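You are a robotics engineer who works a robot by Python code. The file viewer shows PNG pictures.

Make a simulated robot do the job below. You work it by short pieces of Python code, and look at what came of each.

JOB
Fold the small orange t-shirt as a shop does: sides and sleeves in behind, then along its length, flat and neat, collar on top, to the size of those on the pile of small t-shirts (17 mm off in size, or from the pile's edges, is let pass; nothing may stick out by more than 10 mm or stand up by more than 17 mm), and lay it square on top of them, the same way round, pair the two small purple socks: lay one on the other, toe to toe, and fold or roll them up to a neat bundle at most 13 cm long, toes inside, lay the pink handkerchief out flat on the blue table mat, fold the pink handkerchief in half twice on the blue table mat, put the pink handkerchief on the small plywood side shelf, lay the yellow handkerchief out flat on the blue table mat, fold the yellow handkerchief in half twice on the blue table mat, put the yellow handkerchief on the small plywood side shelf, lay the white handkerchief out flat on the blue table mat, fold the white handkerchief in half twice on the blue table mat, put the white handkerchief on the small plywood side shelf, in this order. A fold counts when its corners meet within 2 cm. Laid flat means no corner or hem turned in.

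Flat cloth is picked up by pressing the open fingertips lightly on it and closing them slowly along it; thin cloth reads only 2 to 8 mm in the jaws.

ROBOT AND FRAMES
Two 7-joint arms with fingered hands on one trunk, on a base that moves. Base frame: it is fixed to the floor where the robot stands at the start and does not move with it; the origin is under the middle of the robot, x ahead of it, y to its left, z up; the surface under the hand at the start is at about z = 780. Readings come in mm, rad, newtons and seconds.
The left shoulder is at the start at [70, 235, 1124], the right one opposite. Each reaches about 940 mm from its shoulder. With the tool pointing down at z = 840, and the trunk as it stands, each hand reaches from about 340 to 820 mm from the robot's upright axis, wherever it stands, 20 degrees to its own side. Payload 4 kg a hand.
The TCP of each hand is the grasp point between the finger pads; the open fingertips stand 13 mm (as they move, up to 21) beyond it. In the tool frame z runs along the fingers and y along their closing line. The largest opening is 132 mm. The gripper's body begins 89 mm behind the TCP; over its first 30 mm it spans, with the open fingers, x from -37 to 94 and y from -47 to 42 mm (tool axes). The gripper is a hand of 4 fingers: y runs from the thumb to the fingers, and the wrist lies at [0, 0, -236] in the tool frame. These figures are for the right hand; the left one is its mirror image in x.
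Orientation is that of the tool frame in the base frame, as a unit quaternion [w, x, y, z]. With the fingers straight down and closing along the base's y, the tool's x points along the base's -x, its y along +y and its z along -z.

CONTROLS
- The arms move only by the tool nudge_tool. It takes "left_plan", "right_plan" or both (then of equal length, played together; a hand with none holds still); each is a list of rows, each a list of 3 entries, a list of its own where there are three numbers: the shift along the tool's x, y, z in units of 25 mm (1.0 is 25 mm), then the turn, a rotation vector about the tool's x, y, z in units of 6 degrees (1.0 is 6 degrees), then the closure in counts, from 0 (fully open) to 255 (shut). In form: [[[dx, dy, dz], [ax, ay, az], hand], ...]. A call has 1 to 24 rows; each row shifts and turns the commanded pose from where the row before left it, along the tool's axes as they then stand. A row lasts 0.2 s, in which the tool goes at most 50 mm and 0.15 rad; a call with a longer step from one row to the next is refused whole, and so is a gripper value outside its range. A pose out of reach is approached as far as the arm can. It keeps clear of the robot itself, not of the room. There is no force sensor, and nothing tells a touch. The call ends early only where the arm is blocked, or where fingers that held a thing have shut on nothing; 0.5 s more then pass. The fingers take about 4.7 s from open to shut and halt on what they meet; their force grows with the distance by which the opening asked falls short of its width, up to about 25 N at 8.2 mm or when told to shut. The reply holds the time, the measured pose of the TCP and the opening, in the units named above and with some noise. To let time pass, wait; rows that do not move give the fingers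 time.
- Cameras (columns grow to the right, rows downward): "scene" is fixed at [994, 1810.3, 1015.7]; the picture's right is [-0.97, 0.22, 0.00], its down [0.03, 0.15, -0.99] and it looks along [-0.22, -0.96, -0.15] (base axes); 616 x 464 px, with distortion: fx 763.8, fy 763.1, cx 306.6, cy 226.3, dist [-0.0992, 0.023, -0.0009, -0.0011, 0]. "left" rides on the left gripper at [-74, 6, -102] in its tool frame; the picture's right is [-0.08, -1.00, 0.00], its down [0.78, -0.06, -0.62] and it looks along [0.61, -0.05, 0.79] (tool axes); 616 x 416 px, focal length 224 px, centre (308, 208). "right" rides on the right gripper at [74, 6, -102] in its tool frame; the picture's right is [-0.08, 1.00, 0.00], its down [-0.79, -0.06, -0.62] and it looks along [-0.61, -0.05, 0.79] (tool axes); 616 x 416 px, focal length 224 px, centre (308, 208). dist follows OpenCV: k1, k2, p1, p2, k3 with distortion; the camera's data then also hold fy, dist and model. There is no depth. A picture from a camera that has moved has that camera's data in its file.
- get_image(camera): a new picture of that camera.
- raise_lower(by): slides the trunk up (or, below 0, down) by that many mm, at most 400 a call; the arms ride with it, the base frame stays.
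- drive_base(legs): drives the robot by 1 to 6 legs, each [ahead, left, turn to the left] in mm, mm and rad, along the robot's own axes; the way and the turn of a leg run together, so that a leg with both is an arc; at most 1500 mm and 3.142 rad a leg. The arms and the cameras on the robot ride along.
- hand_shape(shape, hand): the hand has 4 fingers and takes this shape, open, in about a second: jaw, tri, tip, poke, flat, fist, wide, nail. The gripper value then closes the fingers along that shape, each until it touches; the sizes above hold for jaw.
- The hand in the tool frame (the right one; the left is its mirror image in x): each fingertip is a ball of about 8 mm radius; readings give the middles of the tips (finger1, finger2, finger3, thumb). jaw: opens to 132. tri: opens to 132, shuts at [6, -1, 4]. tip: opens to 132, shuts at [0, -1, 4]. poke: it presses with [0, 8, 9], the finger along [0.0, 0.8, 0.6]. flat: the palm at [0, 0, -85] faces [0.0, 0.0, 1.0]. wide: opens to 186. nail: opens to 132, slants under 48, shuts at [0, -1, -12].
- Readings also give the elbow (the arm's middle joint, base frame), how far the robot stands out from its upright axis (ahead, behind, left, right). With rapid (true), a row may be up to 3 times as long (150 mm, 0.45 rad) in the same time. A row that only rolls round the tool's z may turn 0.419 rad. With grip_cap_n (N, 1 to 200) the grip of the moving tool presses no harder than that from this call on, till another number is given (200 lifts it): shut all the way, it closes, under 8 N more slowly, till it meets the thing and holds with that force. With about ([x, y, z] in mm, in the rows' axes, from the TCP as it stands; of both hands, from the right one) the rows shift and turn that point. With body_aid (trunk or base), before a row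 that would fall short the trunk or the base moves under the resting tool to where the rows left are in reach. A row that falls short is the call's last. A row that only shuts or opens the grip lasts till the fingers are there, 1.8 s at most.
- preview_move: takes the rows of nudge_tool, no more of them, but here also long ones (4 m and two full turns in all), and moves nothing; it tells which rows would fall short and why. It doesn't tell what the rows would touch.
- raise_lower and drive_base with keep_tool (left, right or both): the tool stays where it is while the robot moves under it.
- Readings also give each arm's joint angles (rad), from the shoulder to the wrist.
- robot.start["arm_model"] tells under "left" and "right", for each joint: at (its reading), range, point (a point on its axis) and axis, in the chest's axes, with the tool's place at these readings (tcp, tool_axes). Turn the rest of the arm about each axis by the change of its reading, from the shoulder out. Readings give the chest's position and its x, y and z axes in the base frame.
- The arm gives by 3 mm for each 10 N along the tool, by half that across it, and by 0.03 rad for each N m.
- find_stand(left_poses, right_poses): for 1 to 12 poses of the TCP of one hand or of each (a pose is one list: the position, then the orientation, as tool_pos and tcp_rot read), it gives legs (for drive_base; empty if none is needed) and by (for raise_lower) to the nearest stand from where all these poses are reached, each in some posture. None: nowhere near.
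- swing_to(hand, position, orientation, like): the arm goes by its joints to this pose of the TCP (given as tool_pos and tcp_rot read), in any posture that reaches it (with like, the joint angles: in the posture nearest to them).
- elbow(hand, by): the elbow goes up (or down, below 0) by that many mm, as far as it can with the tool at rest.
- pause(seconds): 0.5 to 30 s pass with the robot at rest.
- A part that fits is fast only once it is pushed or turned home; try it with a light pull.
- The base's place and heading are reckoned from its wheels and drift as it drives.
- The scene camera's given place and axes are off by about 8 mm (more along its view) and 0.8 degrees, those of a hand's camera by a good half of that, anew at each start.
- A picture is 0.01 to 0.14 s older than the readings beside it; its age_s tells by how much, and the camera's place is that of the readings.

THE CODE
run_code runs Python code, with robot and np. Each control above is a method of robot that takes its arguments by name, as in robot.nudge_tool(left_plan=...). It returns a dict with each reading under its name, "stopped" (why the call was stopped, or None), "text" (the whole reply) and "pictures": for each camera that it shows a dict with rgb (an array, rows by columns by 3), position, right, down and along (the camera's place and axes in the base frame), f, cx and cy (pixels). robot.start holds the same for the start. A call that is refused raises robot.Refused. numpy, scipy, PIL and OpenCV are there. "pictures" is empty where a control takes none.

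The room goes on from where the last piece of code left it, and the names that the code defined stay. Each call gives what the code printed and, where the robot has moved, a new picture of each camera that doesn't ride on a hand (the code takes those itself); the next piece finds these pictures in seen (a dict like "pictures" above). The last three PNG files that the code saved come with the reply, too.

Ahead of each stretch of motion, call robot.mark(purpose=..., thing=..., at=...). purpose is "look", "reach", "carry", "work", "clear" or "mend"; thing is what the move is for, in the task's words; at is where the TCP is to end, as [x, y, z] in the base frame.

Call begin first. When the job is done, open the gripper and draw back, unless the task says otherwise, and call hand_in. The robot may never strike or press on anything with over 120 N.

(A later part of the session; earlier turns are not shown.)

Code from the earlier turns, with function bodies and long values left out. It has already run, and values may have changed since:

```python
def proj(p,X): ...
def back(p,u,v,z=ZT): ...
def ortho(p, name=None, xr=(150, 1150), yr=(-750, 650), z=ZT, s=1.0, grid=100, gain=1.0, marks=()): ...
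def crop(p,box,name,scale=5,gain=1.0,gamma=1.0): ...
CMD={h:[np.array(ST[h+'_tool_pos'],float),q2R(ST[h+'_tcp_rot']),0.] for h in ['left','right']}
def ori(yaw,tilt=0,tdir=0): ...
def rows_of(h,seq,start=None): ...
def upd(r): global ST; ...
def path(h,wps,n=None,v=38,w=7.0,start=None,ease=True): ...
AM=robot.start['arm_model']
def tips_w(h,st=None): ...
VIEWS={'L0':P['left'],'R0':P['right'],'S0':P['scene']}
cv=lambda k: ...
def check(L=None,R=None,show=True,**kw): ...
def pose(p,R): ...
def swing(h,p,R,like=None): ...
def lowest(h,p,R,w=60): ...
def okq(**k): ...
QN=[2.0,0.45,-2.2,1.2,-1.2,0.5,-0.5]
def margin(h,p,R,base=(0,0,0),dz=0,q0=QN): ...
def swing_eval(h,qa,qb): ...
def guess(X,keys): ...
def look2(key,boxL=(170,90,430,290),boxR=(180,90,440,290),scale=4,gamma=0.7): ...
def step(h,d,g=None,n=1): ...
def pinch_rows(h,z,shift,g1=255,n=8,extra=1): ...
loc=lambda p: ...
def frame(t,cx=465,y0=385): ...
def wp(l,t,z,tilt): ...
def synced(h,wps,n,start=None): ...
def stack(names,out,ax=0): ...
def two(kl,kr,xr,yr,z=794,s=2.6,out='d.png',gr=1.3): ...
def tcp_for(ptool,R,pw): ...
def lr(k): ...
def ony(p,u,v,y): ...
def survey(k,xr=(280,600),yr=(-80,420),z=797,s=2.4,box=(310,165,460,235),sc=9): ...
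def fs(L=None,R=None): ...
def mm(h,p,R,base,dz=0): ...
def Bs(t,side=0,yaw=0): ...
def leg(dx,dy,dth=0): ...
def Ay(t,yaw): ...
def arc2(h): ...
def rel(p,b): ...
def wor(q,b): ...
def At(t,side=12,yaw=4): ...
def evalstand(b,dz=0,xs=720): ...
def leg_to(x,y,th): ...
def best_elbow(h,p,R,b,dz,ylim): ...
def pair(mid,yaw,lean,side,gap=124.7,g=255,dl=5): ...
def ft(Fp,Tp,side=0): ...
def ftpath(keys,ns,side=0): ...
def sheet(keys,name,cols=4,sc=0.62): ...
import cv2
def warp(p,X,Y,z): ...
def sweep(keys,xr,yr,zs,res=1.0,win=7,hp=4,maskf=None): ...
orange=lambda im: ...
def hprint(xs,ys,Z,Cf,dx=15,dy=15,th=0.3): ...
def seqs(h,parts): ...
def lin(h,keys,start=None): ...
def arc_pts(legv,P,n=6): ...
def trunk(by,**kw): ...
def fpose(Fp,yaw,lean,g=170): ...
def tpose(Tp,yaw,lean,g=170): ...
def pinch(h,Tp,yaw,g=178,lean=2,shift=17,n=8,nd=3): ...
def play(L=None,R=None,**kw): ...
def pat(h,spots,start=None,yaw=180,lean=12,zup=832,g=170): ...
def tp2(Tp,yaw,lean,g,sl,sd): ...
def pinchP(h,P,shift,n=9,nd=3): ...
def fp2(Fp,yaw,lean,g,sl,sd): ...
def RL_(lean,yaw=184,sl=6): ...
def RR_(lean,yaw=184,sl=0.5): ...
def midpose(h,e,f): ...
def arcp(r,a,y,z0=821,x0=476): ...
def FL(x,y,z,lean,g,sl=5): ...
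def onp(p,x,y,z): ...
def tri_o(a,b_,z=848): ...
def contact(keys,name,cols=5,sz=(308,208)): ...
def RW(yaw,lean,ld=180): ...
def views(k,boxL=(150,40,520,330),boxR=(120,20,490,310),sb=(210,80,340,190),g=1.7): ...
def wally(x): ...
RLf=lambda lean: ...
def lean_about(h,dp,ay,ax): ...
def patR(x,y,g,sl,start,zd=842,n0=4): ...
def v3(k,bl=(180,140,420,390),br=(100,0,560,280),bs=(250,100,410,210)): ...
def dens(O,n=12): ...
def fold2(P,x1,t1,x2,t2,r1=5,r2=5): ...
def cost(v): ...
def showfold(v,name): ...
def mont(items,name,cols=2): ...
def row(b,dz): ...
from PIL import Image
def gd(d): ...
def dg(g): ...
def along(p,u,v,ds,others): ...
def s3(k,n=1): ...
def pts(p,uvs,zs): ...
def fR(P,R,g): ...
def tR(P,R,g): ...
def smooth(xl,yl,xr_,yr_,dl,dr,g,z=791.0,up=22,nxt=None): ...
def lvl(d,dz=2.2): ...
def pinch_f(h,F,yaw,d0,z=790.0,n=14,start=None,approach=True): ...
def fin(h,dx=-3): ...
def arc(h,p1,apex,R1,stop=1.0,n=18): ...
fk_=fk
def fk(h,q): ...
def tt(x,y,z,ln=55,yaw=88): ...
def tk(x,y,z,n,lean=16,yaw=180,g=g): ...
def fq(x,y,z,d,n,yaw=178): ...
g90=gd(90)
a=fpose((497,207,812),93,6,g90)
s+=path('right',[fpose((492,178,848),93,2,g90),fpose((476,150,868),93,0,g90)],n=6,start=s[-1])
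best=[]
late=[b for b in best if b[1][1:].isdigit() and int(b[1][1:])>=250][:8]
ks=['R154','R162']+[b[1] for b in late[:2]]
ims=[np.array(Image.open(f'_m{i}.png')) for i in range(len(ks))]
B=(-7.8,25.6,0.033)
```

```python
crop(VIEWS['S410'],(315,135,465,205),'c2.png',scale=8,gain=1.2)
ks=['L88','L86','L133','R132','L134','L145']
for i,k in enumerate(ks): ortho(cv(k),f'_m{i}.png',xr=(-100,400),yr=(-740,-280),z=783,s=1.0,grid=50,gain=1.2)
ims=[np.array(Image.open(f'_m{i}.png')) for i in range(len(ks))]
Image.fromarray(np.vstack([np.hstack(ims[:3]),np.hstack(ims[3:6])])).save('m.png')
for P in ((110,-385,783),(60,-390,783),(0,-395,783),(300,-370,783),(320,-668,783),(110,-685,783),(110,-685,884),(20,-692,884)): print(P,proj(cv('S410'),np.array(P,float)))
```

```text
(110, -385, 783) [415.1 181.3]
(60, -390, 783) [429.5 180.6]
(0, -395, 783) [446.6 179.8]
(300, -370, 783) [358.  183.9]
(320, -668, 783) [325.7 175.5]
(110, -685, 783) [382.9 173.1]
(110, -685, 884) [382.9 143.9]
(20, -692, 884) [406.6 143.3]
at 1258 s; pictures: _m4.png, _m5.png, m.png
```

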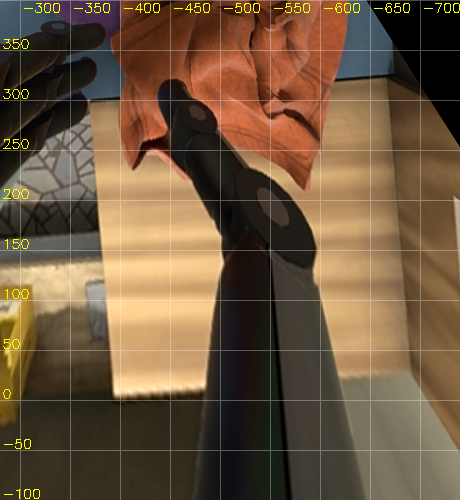

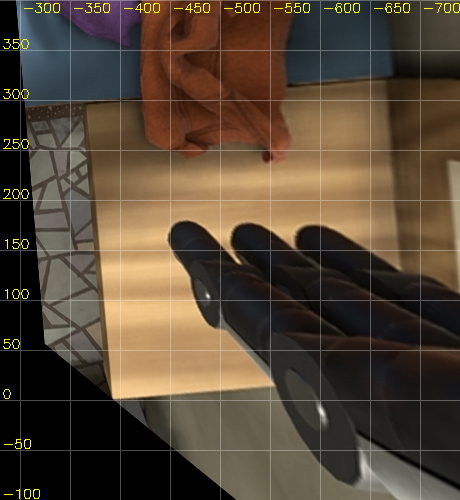

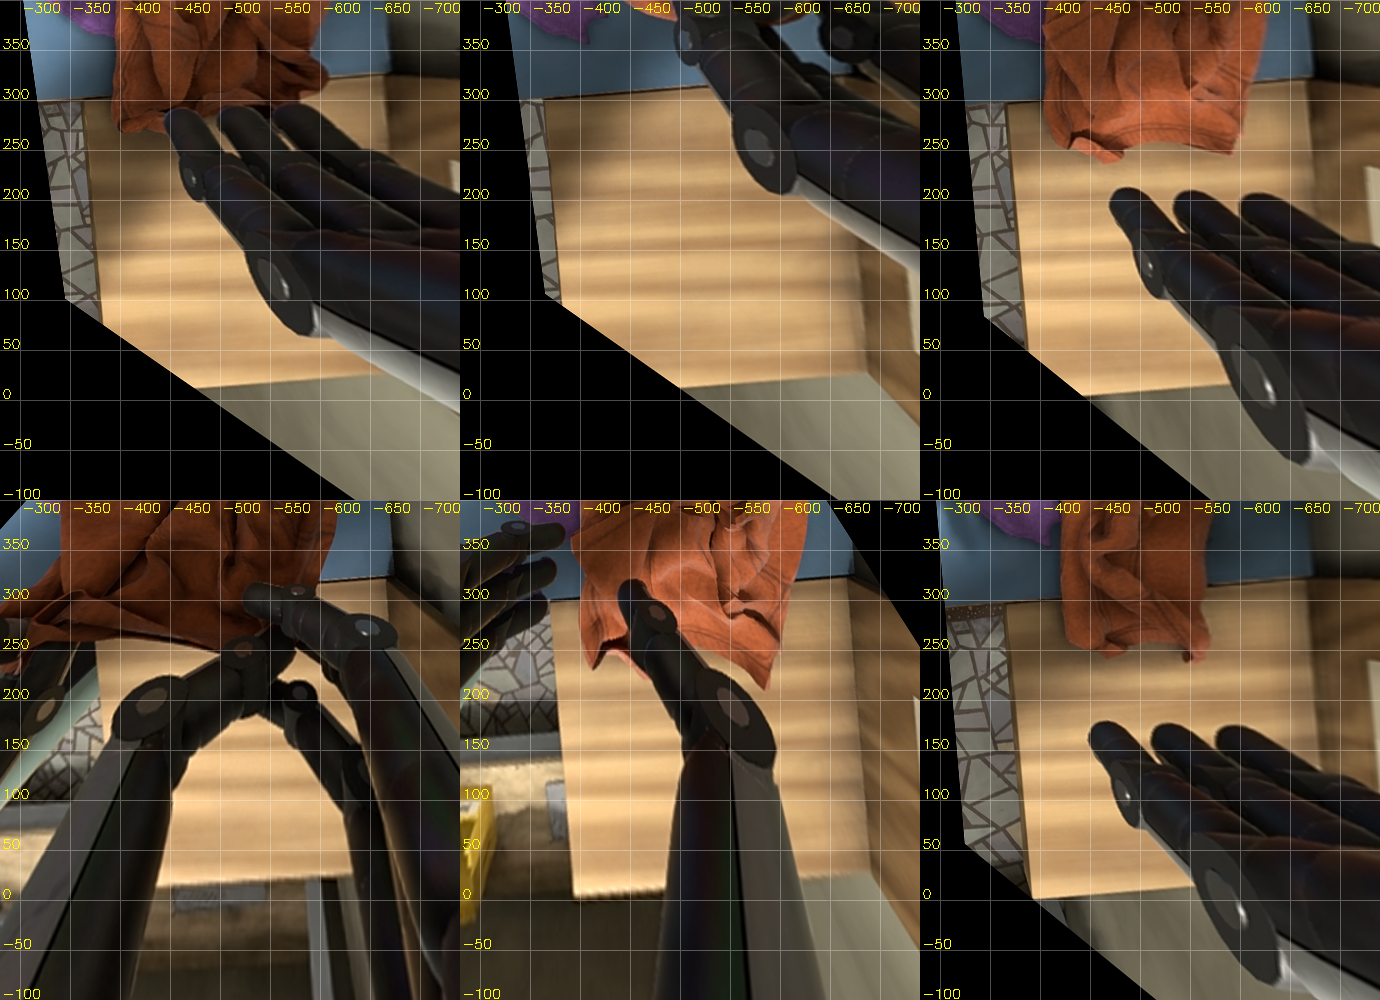

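```python
SO=np.array([299.,-368]); eu=np.array([-0.9969,-0.0785]); ev=np.array([0.0785,-0.9969])
def sh(u,v,z): return np.array([*(SO+eu*u+ev*v),z])
for dz in (0,80,160):
  for tilt in (0,20):
    out=[]
    for nm,P in (('A',sh(278,222,797)),('A0',sh(110,222,925)),('B',sh(278,80,797)),('B0',sh(110,80,925)),('C',sh(136,222,797)),('C0',sh(-30,222,925)),('D',sh(136,80,797)),('D0',sh(-30,80,925))):
        best_=None
        for q0 in (QN,np.array([1.2,2.2,-1.8,2.,-1,0,1.3]),np.array([0.6,1.9,-1.4,1.9,-1.1,0.1,1.5])):
            r=margin('right',P,ori(4.5,tilt if nm[-1]!='0' else 0,184.5),base=B,dz=dz,q0=q0)
            if best_ is None or r[0]>best_[0]: best_=r
        out.append(f"{nm}:{best_[0]:.2f} el({best_[2][0]:.0f},{best_[2][1]:.0f})")
    print(dz,tilt,' | '.join(out))
```

```text
0 0 A:0.38 el(44,-513) | A0:0.33 el(-43,-507) | B:0.13 el(96,-514) | B0:0.00 el(-63,-496) | C:0.48 el(3,-532) | C0:0.35 el(83,-533) | D:0.15 el(-76,-521) | D0:0.26 el(87,-530)
0 20 A:0.48 el(18,-530) | A0:0.33 el(-43,-507) | B:0.15 el(-53,-522) | B0:0.00 el(-63,-496) | C:0.35 el(88,-550) | C0:0.35 el(83,-533) | D:0.27 el(102,-549) | D0:0.26 el(87,-530)
80 0 A:0.62 el(72,-546) | A0:0.44 el(-10,-526) | B:0.29 el(94,-548) | B0:0.09 el(-47,-527) | C:0.67 el(50,-551) | C0:0.35 el(89,-553) | D:0.31 el(-33,-540) | D0:0.33 el(105,-551)
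80 20 A:0.68 el(38,-552) | A0:0.44 el(-10,-526) | B:0.33 el(-18,-544) | B0:0.09 el(-47,-527) | C:0.37 el(96,-559) | C0:0.35 el(89,-553) | D:0.35 el(109,-558) | D0:0.33 el(105,-551)
160 0 A:0.55 el(72,-559) | A0:0.60 el(35,-545) | B:0.45 el(72,-559) | B0:0.23 el(-47,-535) | C:0.78 el(82,-559) | C0:0.41 el(101,-559) | D:0.50 el(83,-559) | D0:0.36 el(111,-558)
160 20 A:0.81 el(88,-559) | A0:0.60 el(35,-545) | B:0.53 el(90,-559) | B0:0.23 el(-47,-535) | C:0.53 el(136,-552) | C0:0.41 el(101,-559) | D:0.52 el(144,-550) | D0:0.36 el(111,-558)
at 1258 s; pictures: none, as the robot has not moved
```

```python
upd(robot.pause(seconds=1.0))
d0=66
a=fpose((475,142,815),90,lvl(d0),gd(d0))
s=path('right',[a],n=5)
s+=pinch_f('right',(475,142),90,d0,z=790.6,n=12,start=a)
robot.mark(purpose='reach',thing='pink handkerchief',at=[float(v) for v in s[-1][0]])
play(R=s,grip_cap_n=12)
s3('411',3); lr('411')
crop(VIEWS['S411'],(300,180,400,225),'c2.png',scale=11,gain=1.5)
```

```text
right pos [474.8 131.6 797.5] err [-0.2 -1.7  2.6] rot err deg [-0.  -0.1  0.1] w 8.0 g 255.0 
   q [1.642, -0.028, -1.976, 1.518, -1.082, 0.077, 1.592] elbow [416.1, -155.1, 1222.0] 
   tips [[23.0, 6.0, 3.6], [-0.8, 11.3, 4.6], [-22.3, 6.9, 2.7], [-0.4, -8.1, 1.7]]
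t 1264.4 base [-7.8, 25.6, 0.033] chest [9.3, 29.6, 1210.7] stopped None
at 1264 s; pictures: scene, lr.png, c2.png
```

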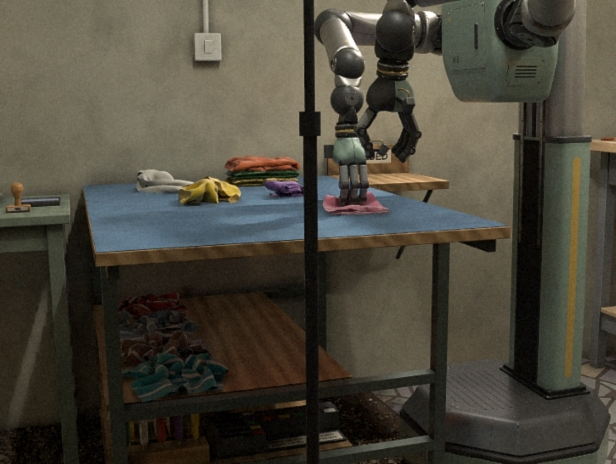

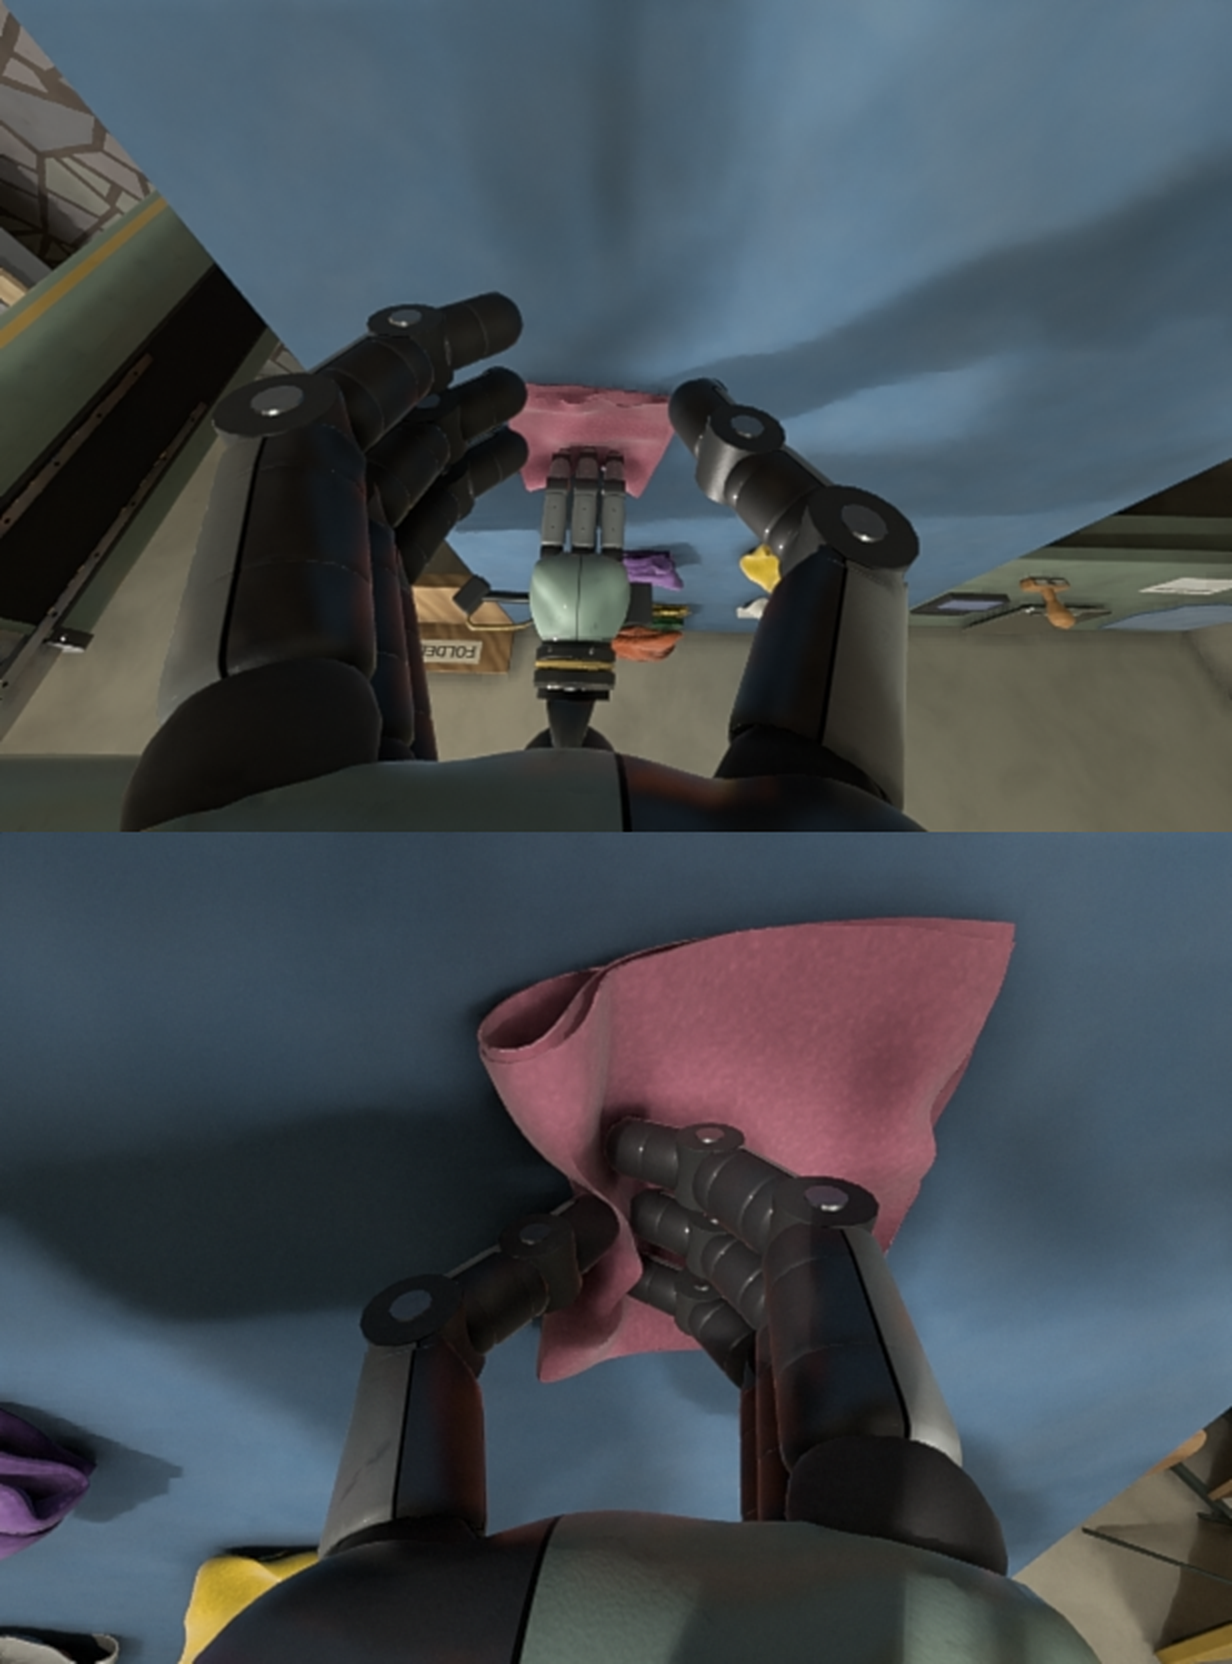

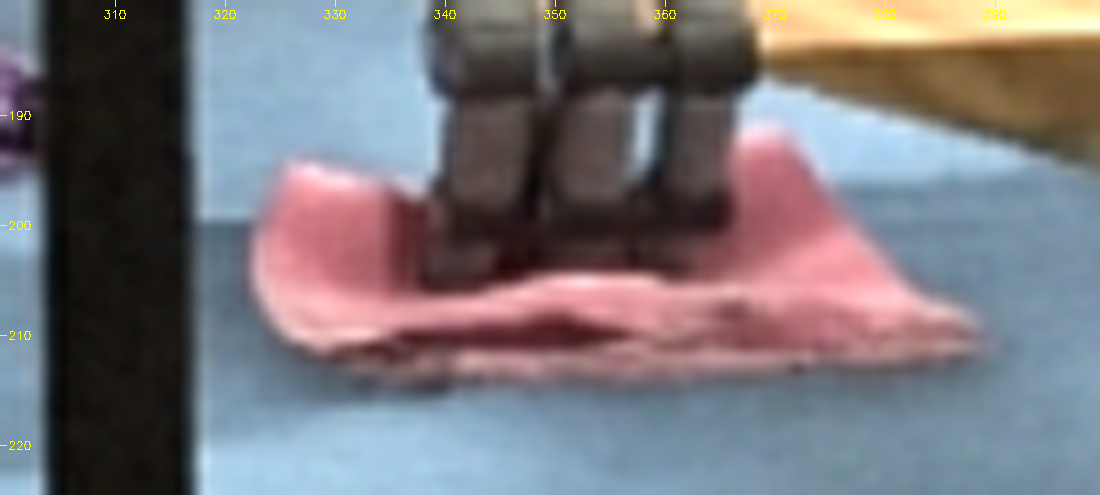

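```python
s=path('right',[((474,118,830),ori(90),255),((466,60,905),ori(84),255),((435,-80,955),ori(64),255),((365,-300,960),ori(36),255),((285,-490,950),ori(12),255),(sh(70,205,940),ori(4.5),255)],v=36,w=6)
print(len(s),check(R=s,show=True))
robot.mark(purpose='carry',thing='pink handkerchief',at=[float(v) for v in sh(262,220,800)])
play(R=s)
s3('412',3); lr('412')
```

```text
right hand would fall short: row 18, 19, 20, 21, 22, 23, 24 (row 18: joint 3, 5 at its end (1 is at the shoulder); short by 15.0 mm and 0.035 rad; another posture of the arm reaches the last pose; with body_aid the robot looks for a place from which the rows are in reach)
27 False
right hand would fall short: row 18, 19, 20, 21, 22, 23, 24 (row 18: joint 3, 5 at its end (1 is at the shoulder); short by 15.0 mm and 0.035 rad; another posture of the arm reaches the last pose; with body_aid the robot looks for a place from which the rows are in reach)
Traceback (most recent call last):
  File "code500", line 4, in <module>
    play(R=s)
    ~~~~^^^^^
  File "code184", line 12, in play
    return _play0(L=O.get('left'),R=O.get('right'),**kw)
  File "code12", line 16, in play
    raise RuntimeError('not run: preview fails at chunk %d'%i)
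RuntimeError: not run: preview fails at chunk 0
at 1264 s; pictures: scene
```

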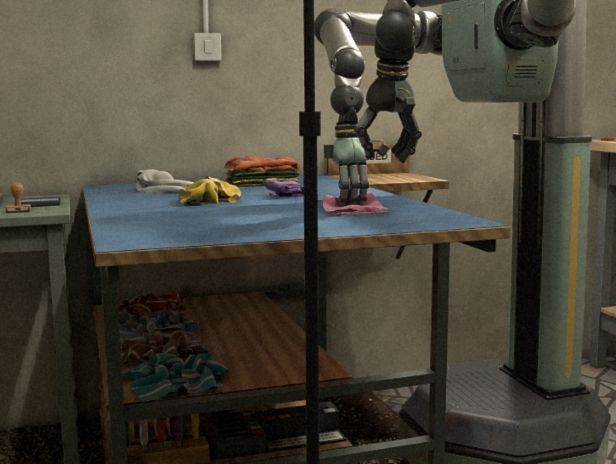

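```python
def pv(h,wps,dz=0):
    s=[(np.array(p,float)-[0,0,dz],R,g) for p,R,g in wps]
    r=robot.preview_move(**{h+'_plan':rows_of(h,s)})
    return ' '.join(l for l in r['text'].split('\n') if 'fingertips at' not in l)[:230]
for dz in (0,80,160):
  for t in (0,15,30):
    w=[((474,118,830),ori(90),255),((466,60,905),ori(84,t/2,84),255),((435,-80,945),ori(64,t,64),255),((365,-300,945),ori(36,t,36),255),((285,-490,945),ori(12,t,12),255),(sh(70,205,935),ori(4.5,t,4.5),255),(sh(150,220,890),ori(4.5,t,4.5),255),(sh(265,220,800),ori(4.5,t,4.5),255)]
    print(dz,t,pv('right',w,dz))
```

```text
0 0 right hand would fall short: row 5, 6, 7, 8 (row 5: joint 3, 5 at its end (1 is at the shoulder); short by 173.0 mm and 0.349 rad; another posture of the arm reaches the last pose; with body_aid the robot looks for a place from wh
0 15 every row is in reach
0 30 right hand would fall short: row 4, 5, 6, 7, 8 (row 4: joint 4 at its end (1 is at the shoulder); short by 143.0 mm and 0.314 rad; another posture of the arm reaches the last pose; with body_aid the robot looks for a place from wh
80 0 right hand would fall short: row 5, 6, 7, 8 (row 5: joint 3, 5 at its end (1 is at the shoulder); short by 132.0 mm and 0.262 rad; another posture of the arm reaches the last pose; with body_aid the robot looks for a place from wh
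80 15 every row is in reach
80 30 every row is in reach
160 0 every row is in reach
160 15 every row is in reach
160 30 every row is in reach
at 1264 s; pictures: scene
```

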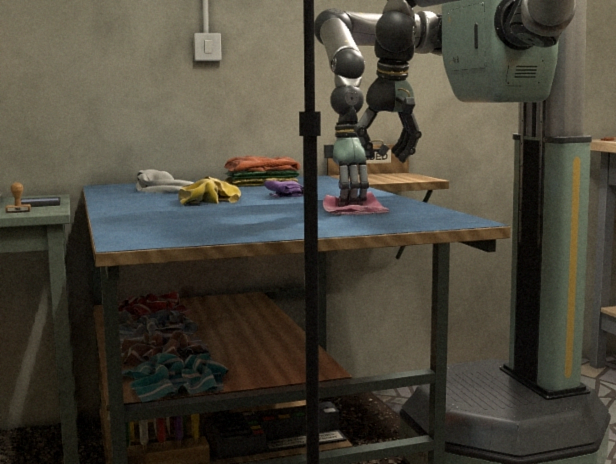

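```python
t=15
w=[((474,118,830),ori(90),255),((466,60,905),ori(84,t/2,84),255),((435,-80,945),ori(64,t,64),255),((365,-300,945),ori(36,t,36),255),((285,-490,945),ori(12,t,12),255),(sh(70,205,935),ori(4.5,t,4.5),255)]
s=path('right',w,n=24)
print(len(s),check(R=s,show=True))
robot.mark(purpose='carry',thing='pink handkerchief',at=[float(v) for v in sh(262,220,800)])
play(R=s)
s3('412',3); lr('412')
```

```text
every row is in reach
24 True
right pos [ 244.  -580.3  933.2] err [-1.3 -2.4 -1.8] rot err deg [ 0.2 -0.  -0.1] w 2.8 g 255 
   q [1.241, 2.309, -1.407, 2.087, -1.115, 0.209, 1.389] elbow [-117.2, -490.1, 1283.0] 
   tips [[23.2, 4.6, 3.0], [0.5, 11.6, 6.2], [-22.5, 5.6, 3.2], [0.7, -6.2, 0.9]]
t 1270.1 base [-7.8, 25.6, 0.033] chest [7.7, 27.0, 1210.5] stopped None
at 1271 s; pictures: scene, lr.png
```

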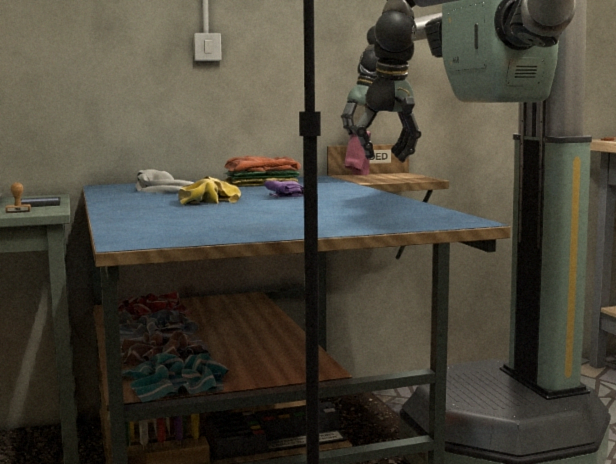

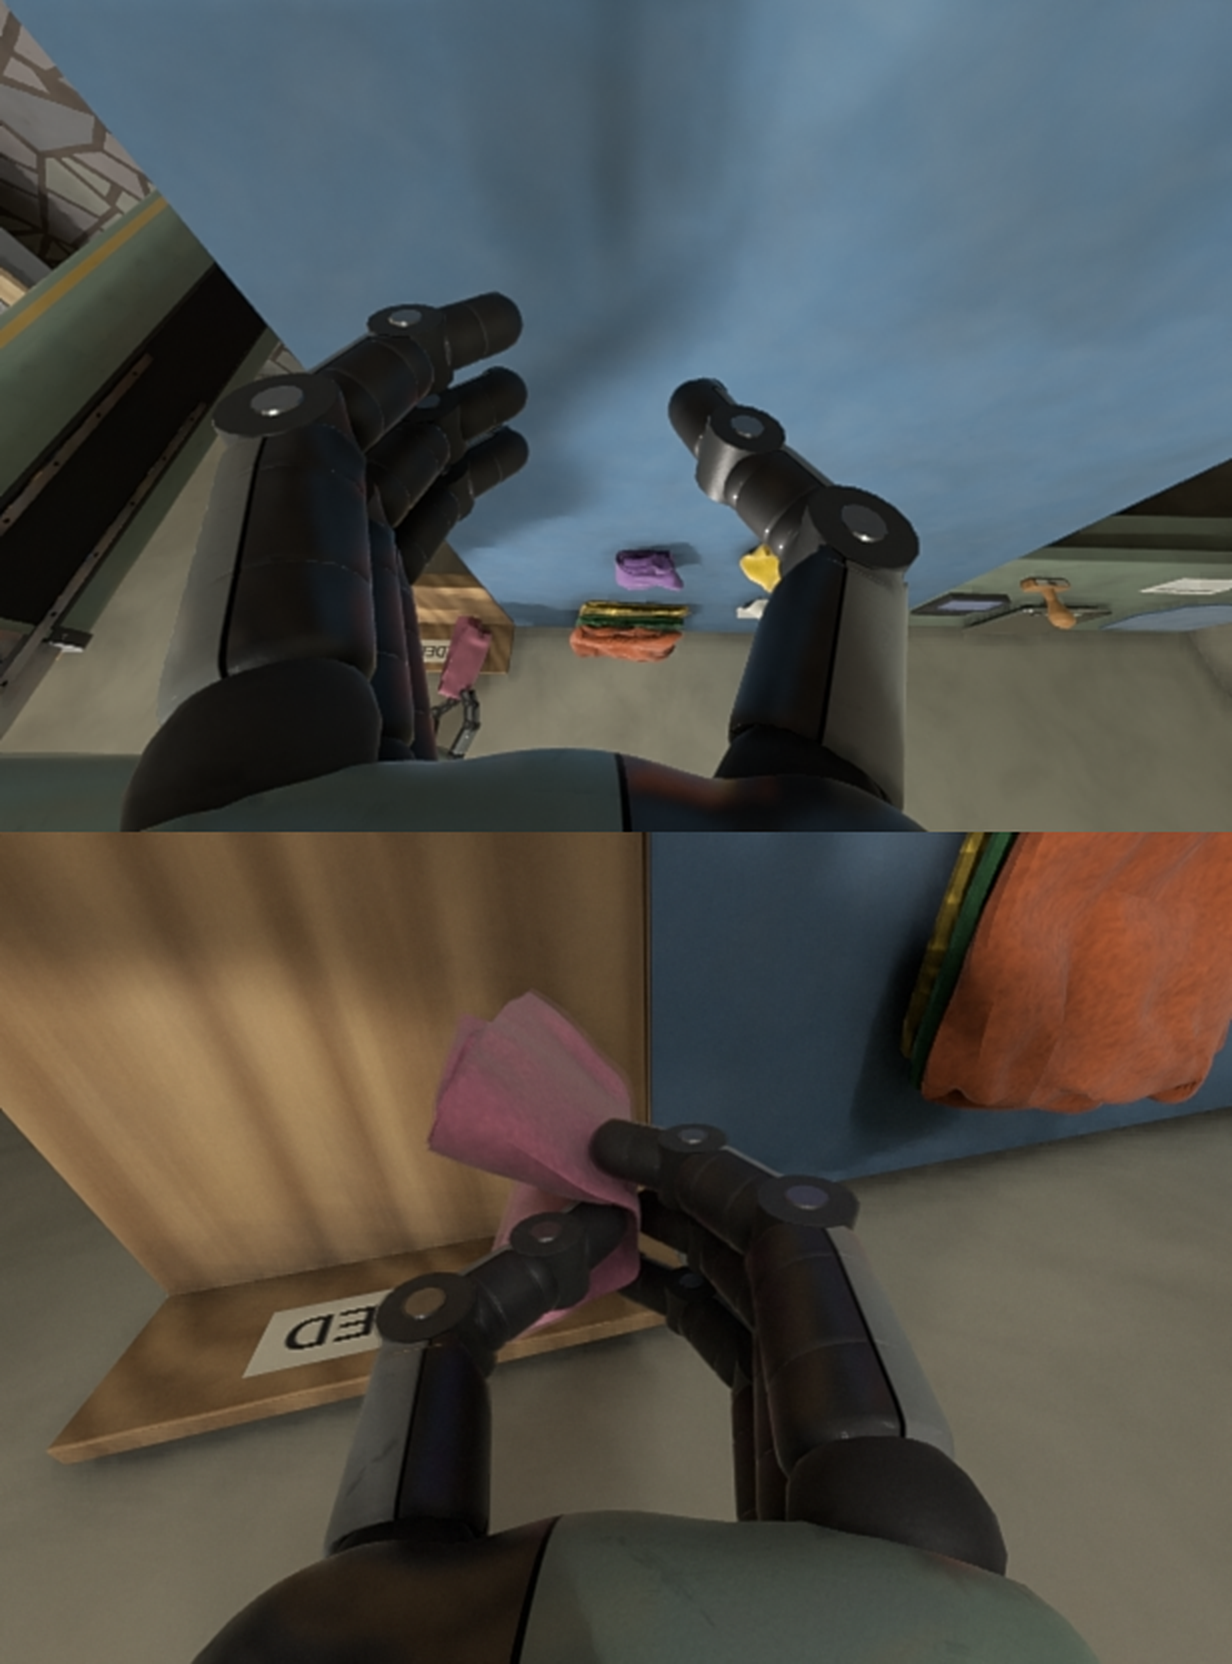

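```python
ortho(cv('R412'),'o1.png',xr=(-40,420),yr=(-740,-400),z=783,s=2,grid=50,gain=1.3,marks=[sh(0,300,0),sh(300,300,0),sh(0,150,0),sh(150,300,0)])
crop(VIEWS['L412'],(205,290,265,370),'c3.png',scale=10,gain=1.5)
crop(VIEWS['S412'],(330,115,400,190),'c2.png',scale=11,gain=1.5)
```

```text
at 1271 s; pictures: o1.png, c3.png, c2.png
```

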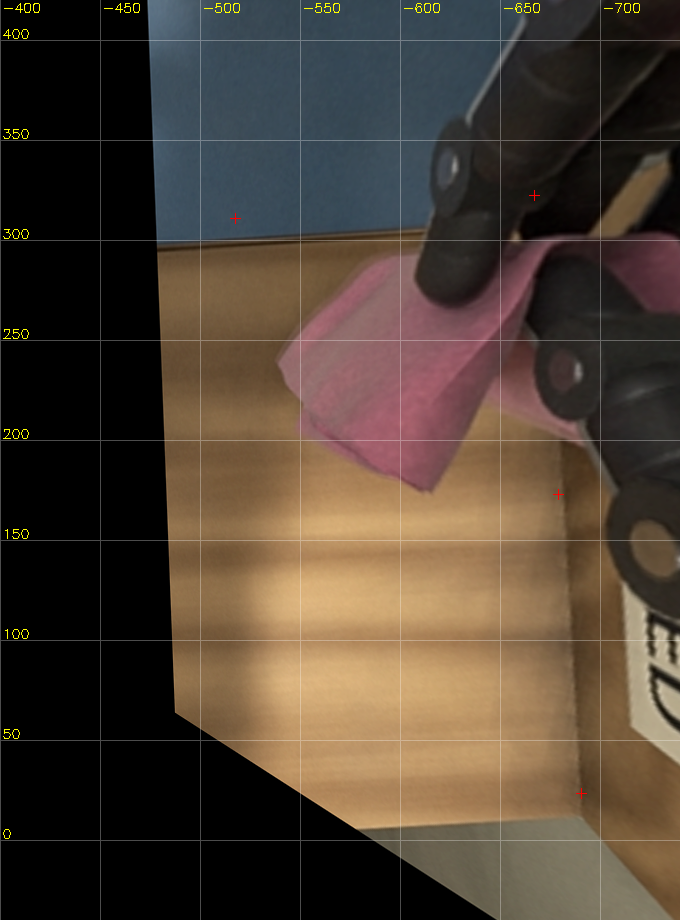

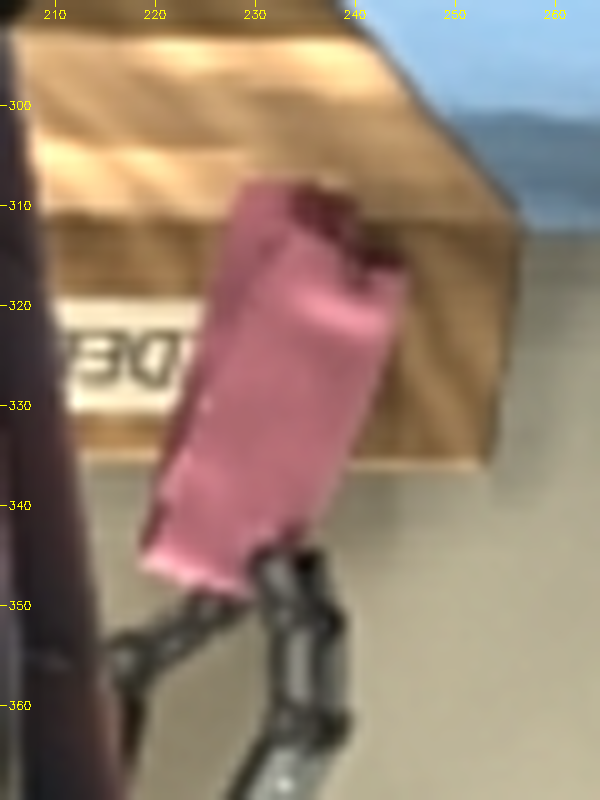

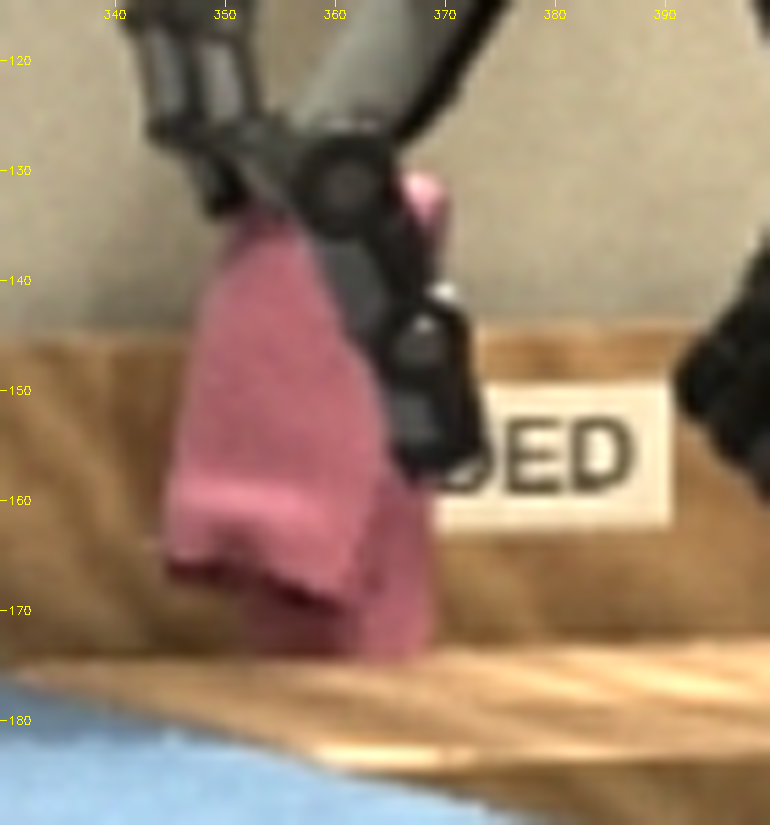

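```python
SO=np.array([287.,-369.5])
w=[(sh(105,214,905),ori(4.5,26,4.5),255),(sh(160,219,860),ori(4.5,32,4.5),255),(sh(210,220,825),ori(4.5,25,4.5),255),(sh(252,220,805),ori(4.5,14,4.5),255)]
s=path('right',w,n=14)
robot.mark(purpose='carry',thing='pink handkerchief',at=[float(v) for v in w[-1][0]])
play(R=s)
s3('413',3); lr('413')
crop(VIEWS['S413'],(350,135,430,195),'c2.png',scale=11,gain=1.3)
```

```text
right pos [  52.7 -608.9  803.1] err [-0.4 -0.3 -1.9] rot err deg [0.2 0.1 0. ] w 0.0 g 255 
   q [0.942, 2.403, -2.077, 1.922, -0.328, 0.291, 1.049] elbow [-122.0, -466.9, 1338.0] 
   tips [[22.8, 1.9, 2.9], [0.5, 11.6, 6.2], [-22.7, 4.6, 2.9], [0.2, -4.6, 2.1]]
t 1275.3 base [-7.8, 25.6, 0.033] chest [7.0, 27.3, 1211.3] stopped None
at 1276 s; pictures: scene, lr.png, c2.png
```

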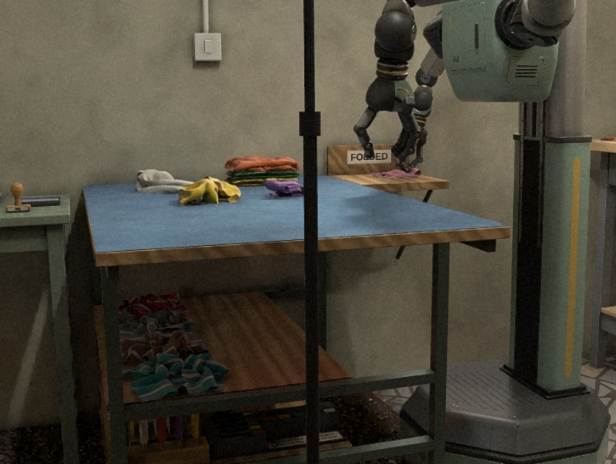

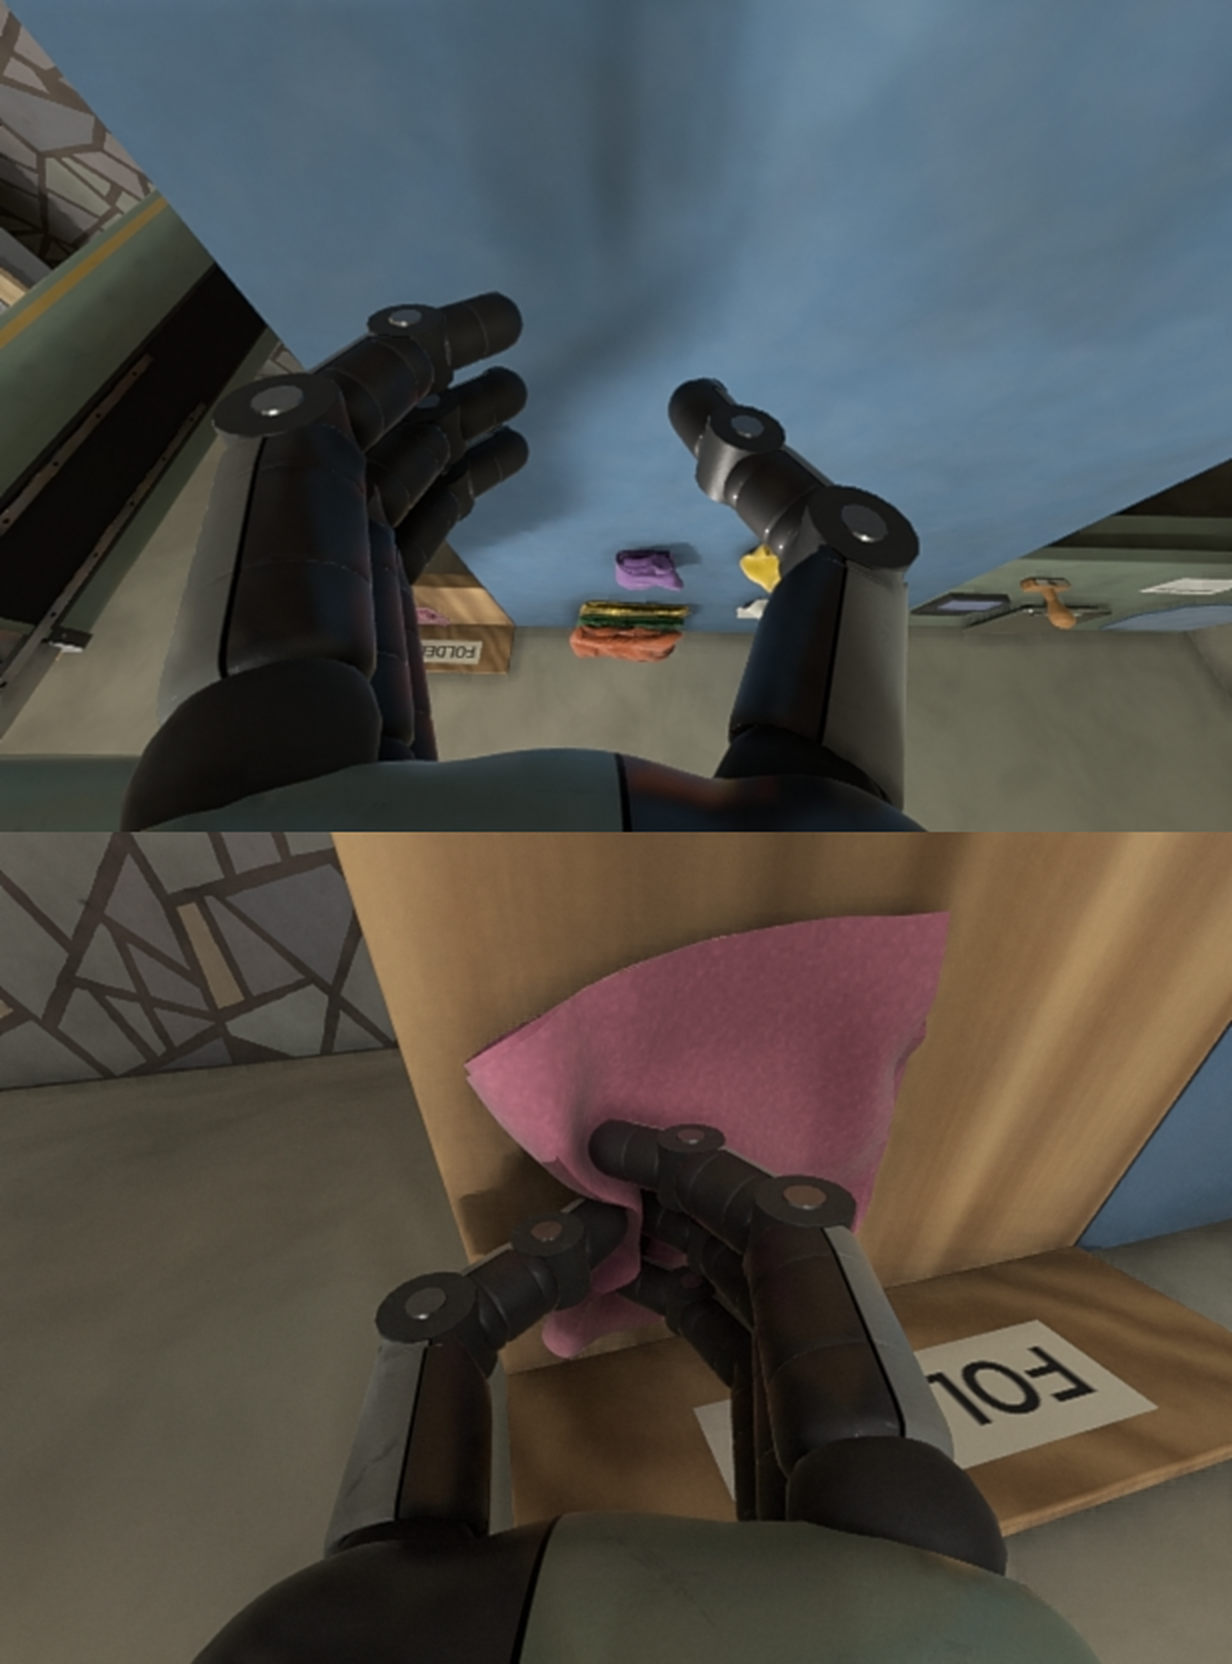

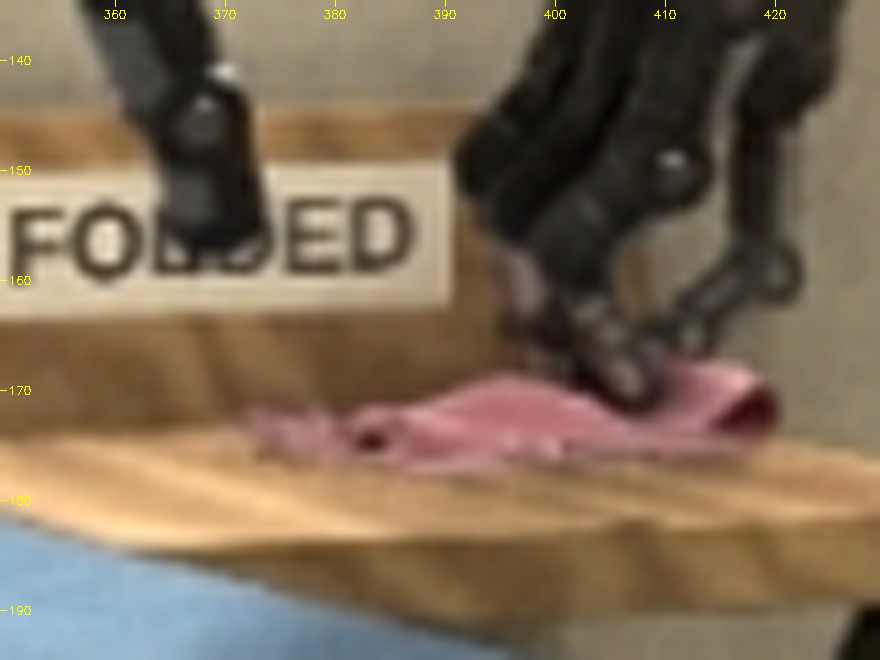

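```python
ortho(cv('R413'),'o1.png',xr=(-30,230),yr=(-720,-500),z=785,s=4,grid=20,gain=1.3,marks=[sh(300,300,0),sh(150,300,0),sh(150,150,0),sh(300,150,0)])
print(tips_w('right'))
```

```text
[[  53.4 -586.   800.8]
 [  65.4 -607.4  799.9]
 [  59.6 -631.1  801.3]
 [  48.7 -609.   800. ]]
at 1276 s; pictures: o1.png
```

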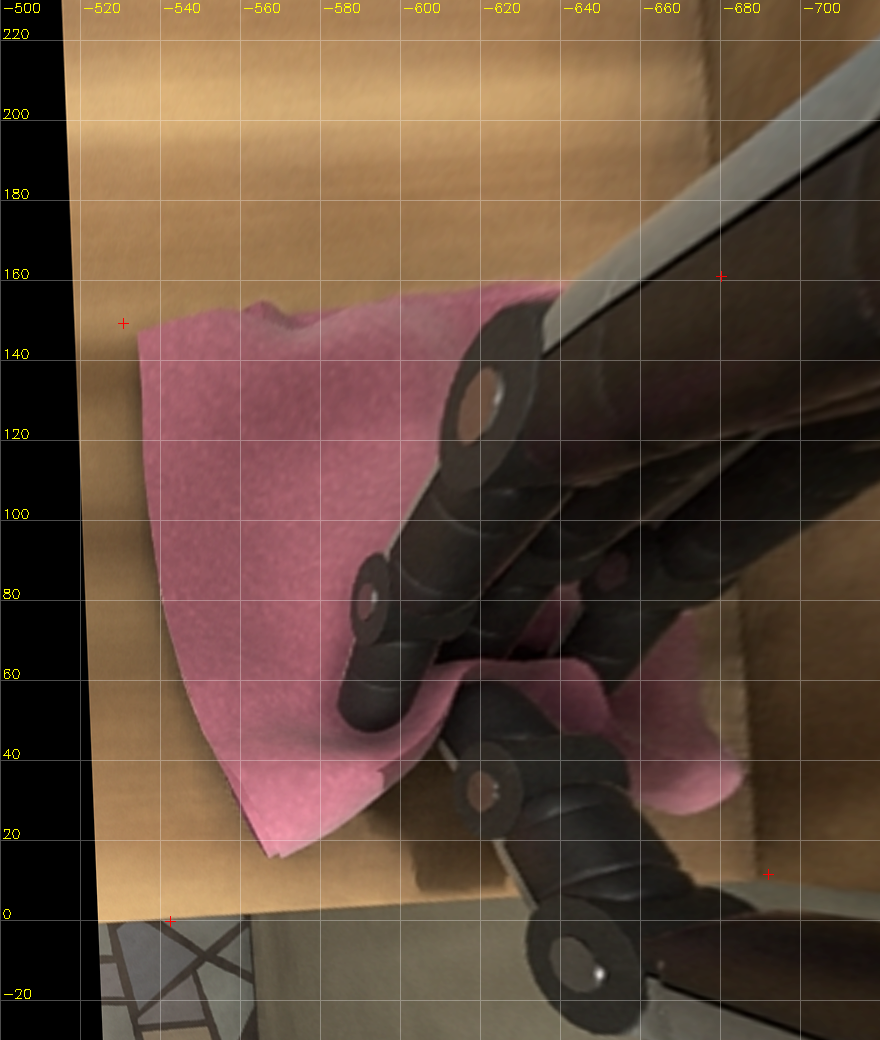

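```python
F=np.array([62.,-608,801.])
keys=[]
for d,ln,dz_ in ((24,-12,0),(34,-9,0),(46,-6,0.5),(58,-4,1),(70,-2,2)):
    keys.append(fpose(F+[0,0,dz_],4.5,ln,gd(d))+(2,))
print(CMD['right'][0],keys[0][0])
s=lin('right',keys)
s+=path('right',[(s[-1][0]+[8,2,30],ori(4.5,4,4.5),gd(80)),(sh(215,205,885),ori(4.5,10,4.5),gd(100))],n=7,start=s[-1])
robot.mark(purpose='clear',thing='pink handkerchief',at=[float(v) for v in s[-1][0]])
play(R=s)
s3('414',3); lr('414')
crop(VIEWS['S414'],(350,135,430,195),'c2.png',scale=11,gain=1.3)
ortho(cv('R414'),'o1.png',xr=(-30,230),yr=(-720,-500),z=786,s=4,grid=20,gain=1.3,marks=[sh(300,300,0),sh(150,300,0),sh(150,150,0),sh(300,150,0)])
```

```text
[  53.1 -608.6  805. ] [  49.9 -608.9  803.5]
right pos [  88.6 -591.   883.4] err [-0.2 -0.3 -1.6] rot err deg [-0.1  0.1  0. ] w 80.1 g 96.5909090909091 
   q [0.778, 2.524, -1.758, 2.103, -0.508, 0.302, 1.197] elbow [-111.1, -438.9, 1394.9] 
   tips [[22.9, 47.7, 4.8], [0.2, 48.4, 4.4], [-22.9, 48.8, 4.9], [0.1, -50.0, 3.9]]
t 1279.3 base [-7.7, 25.6, 0.033] chest [7.3, 27.3, 1211.3] stopped None
at 1279 s; pictures: scene, lr.png, c2.png, o1.png
```

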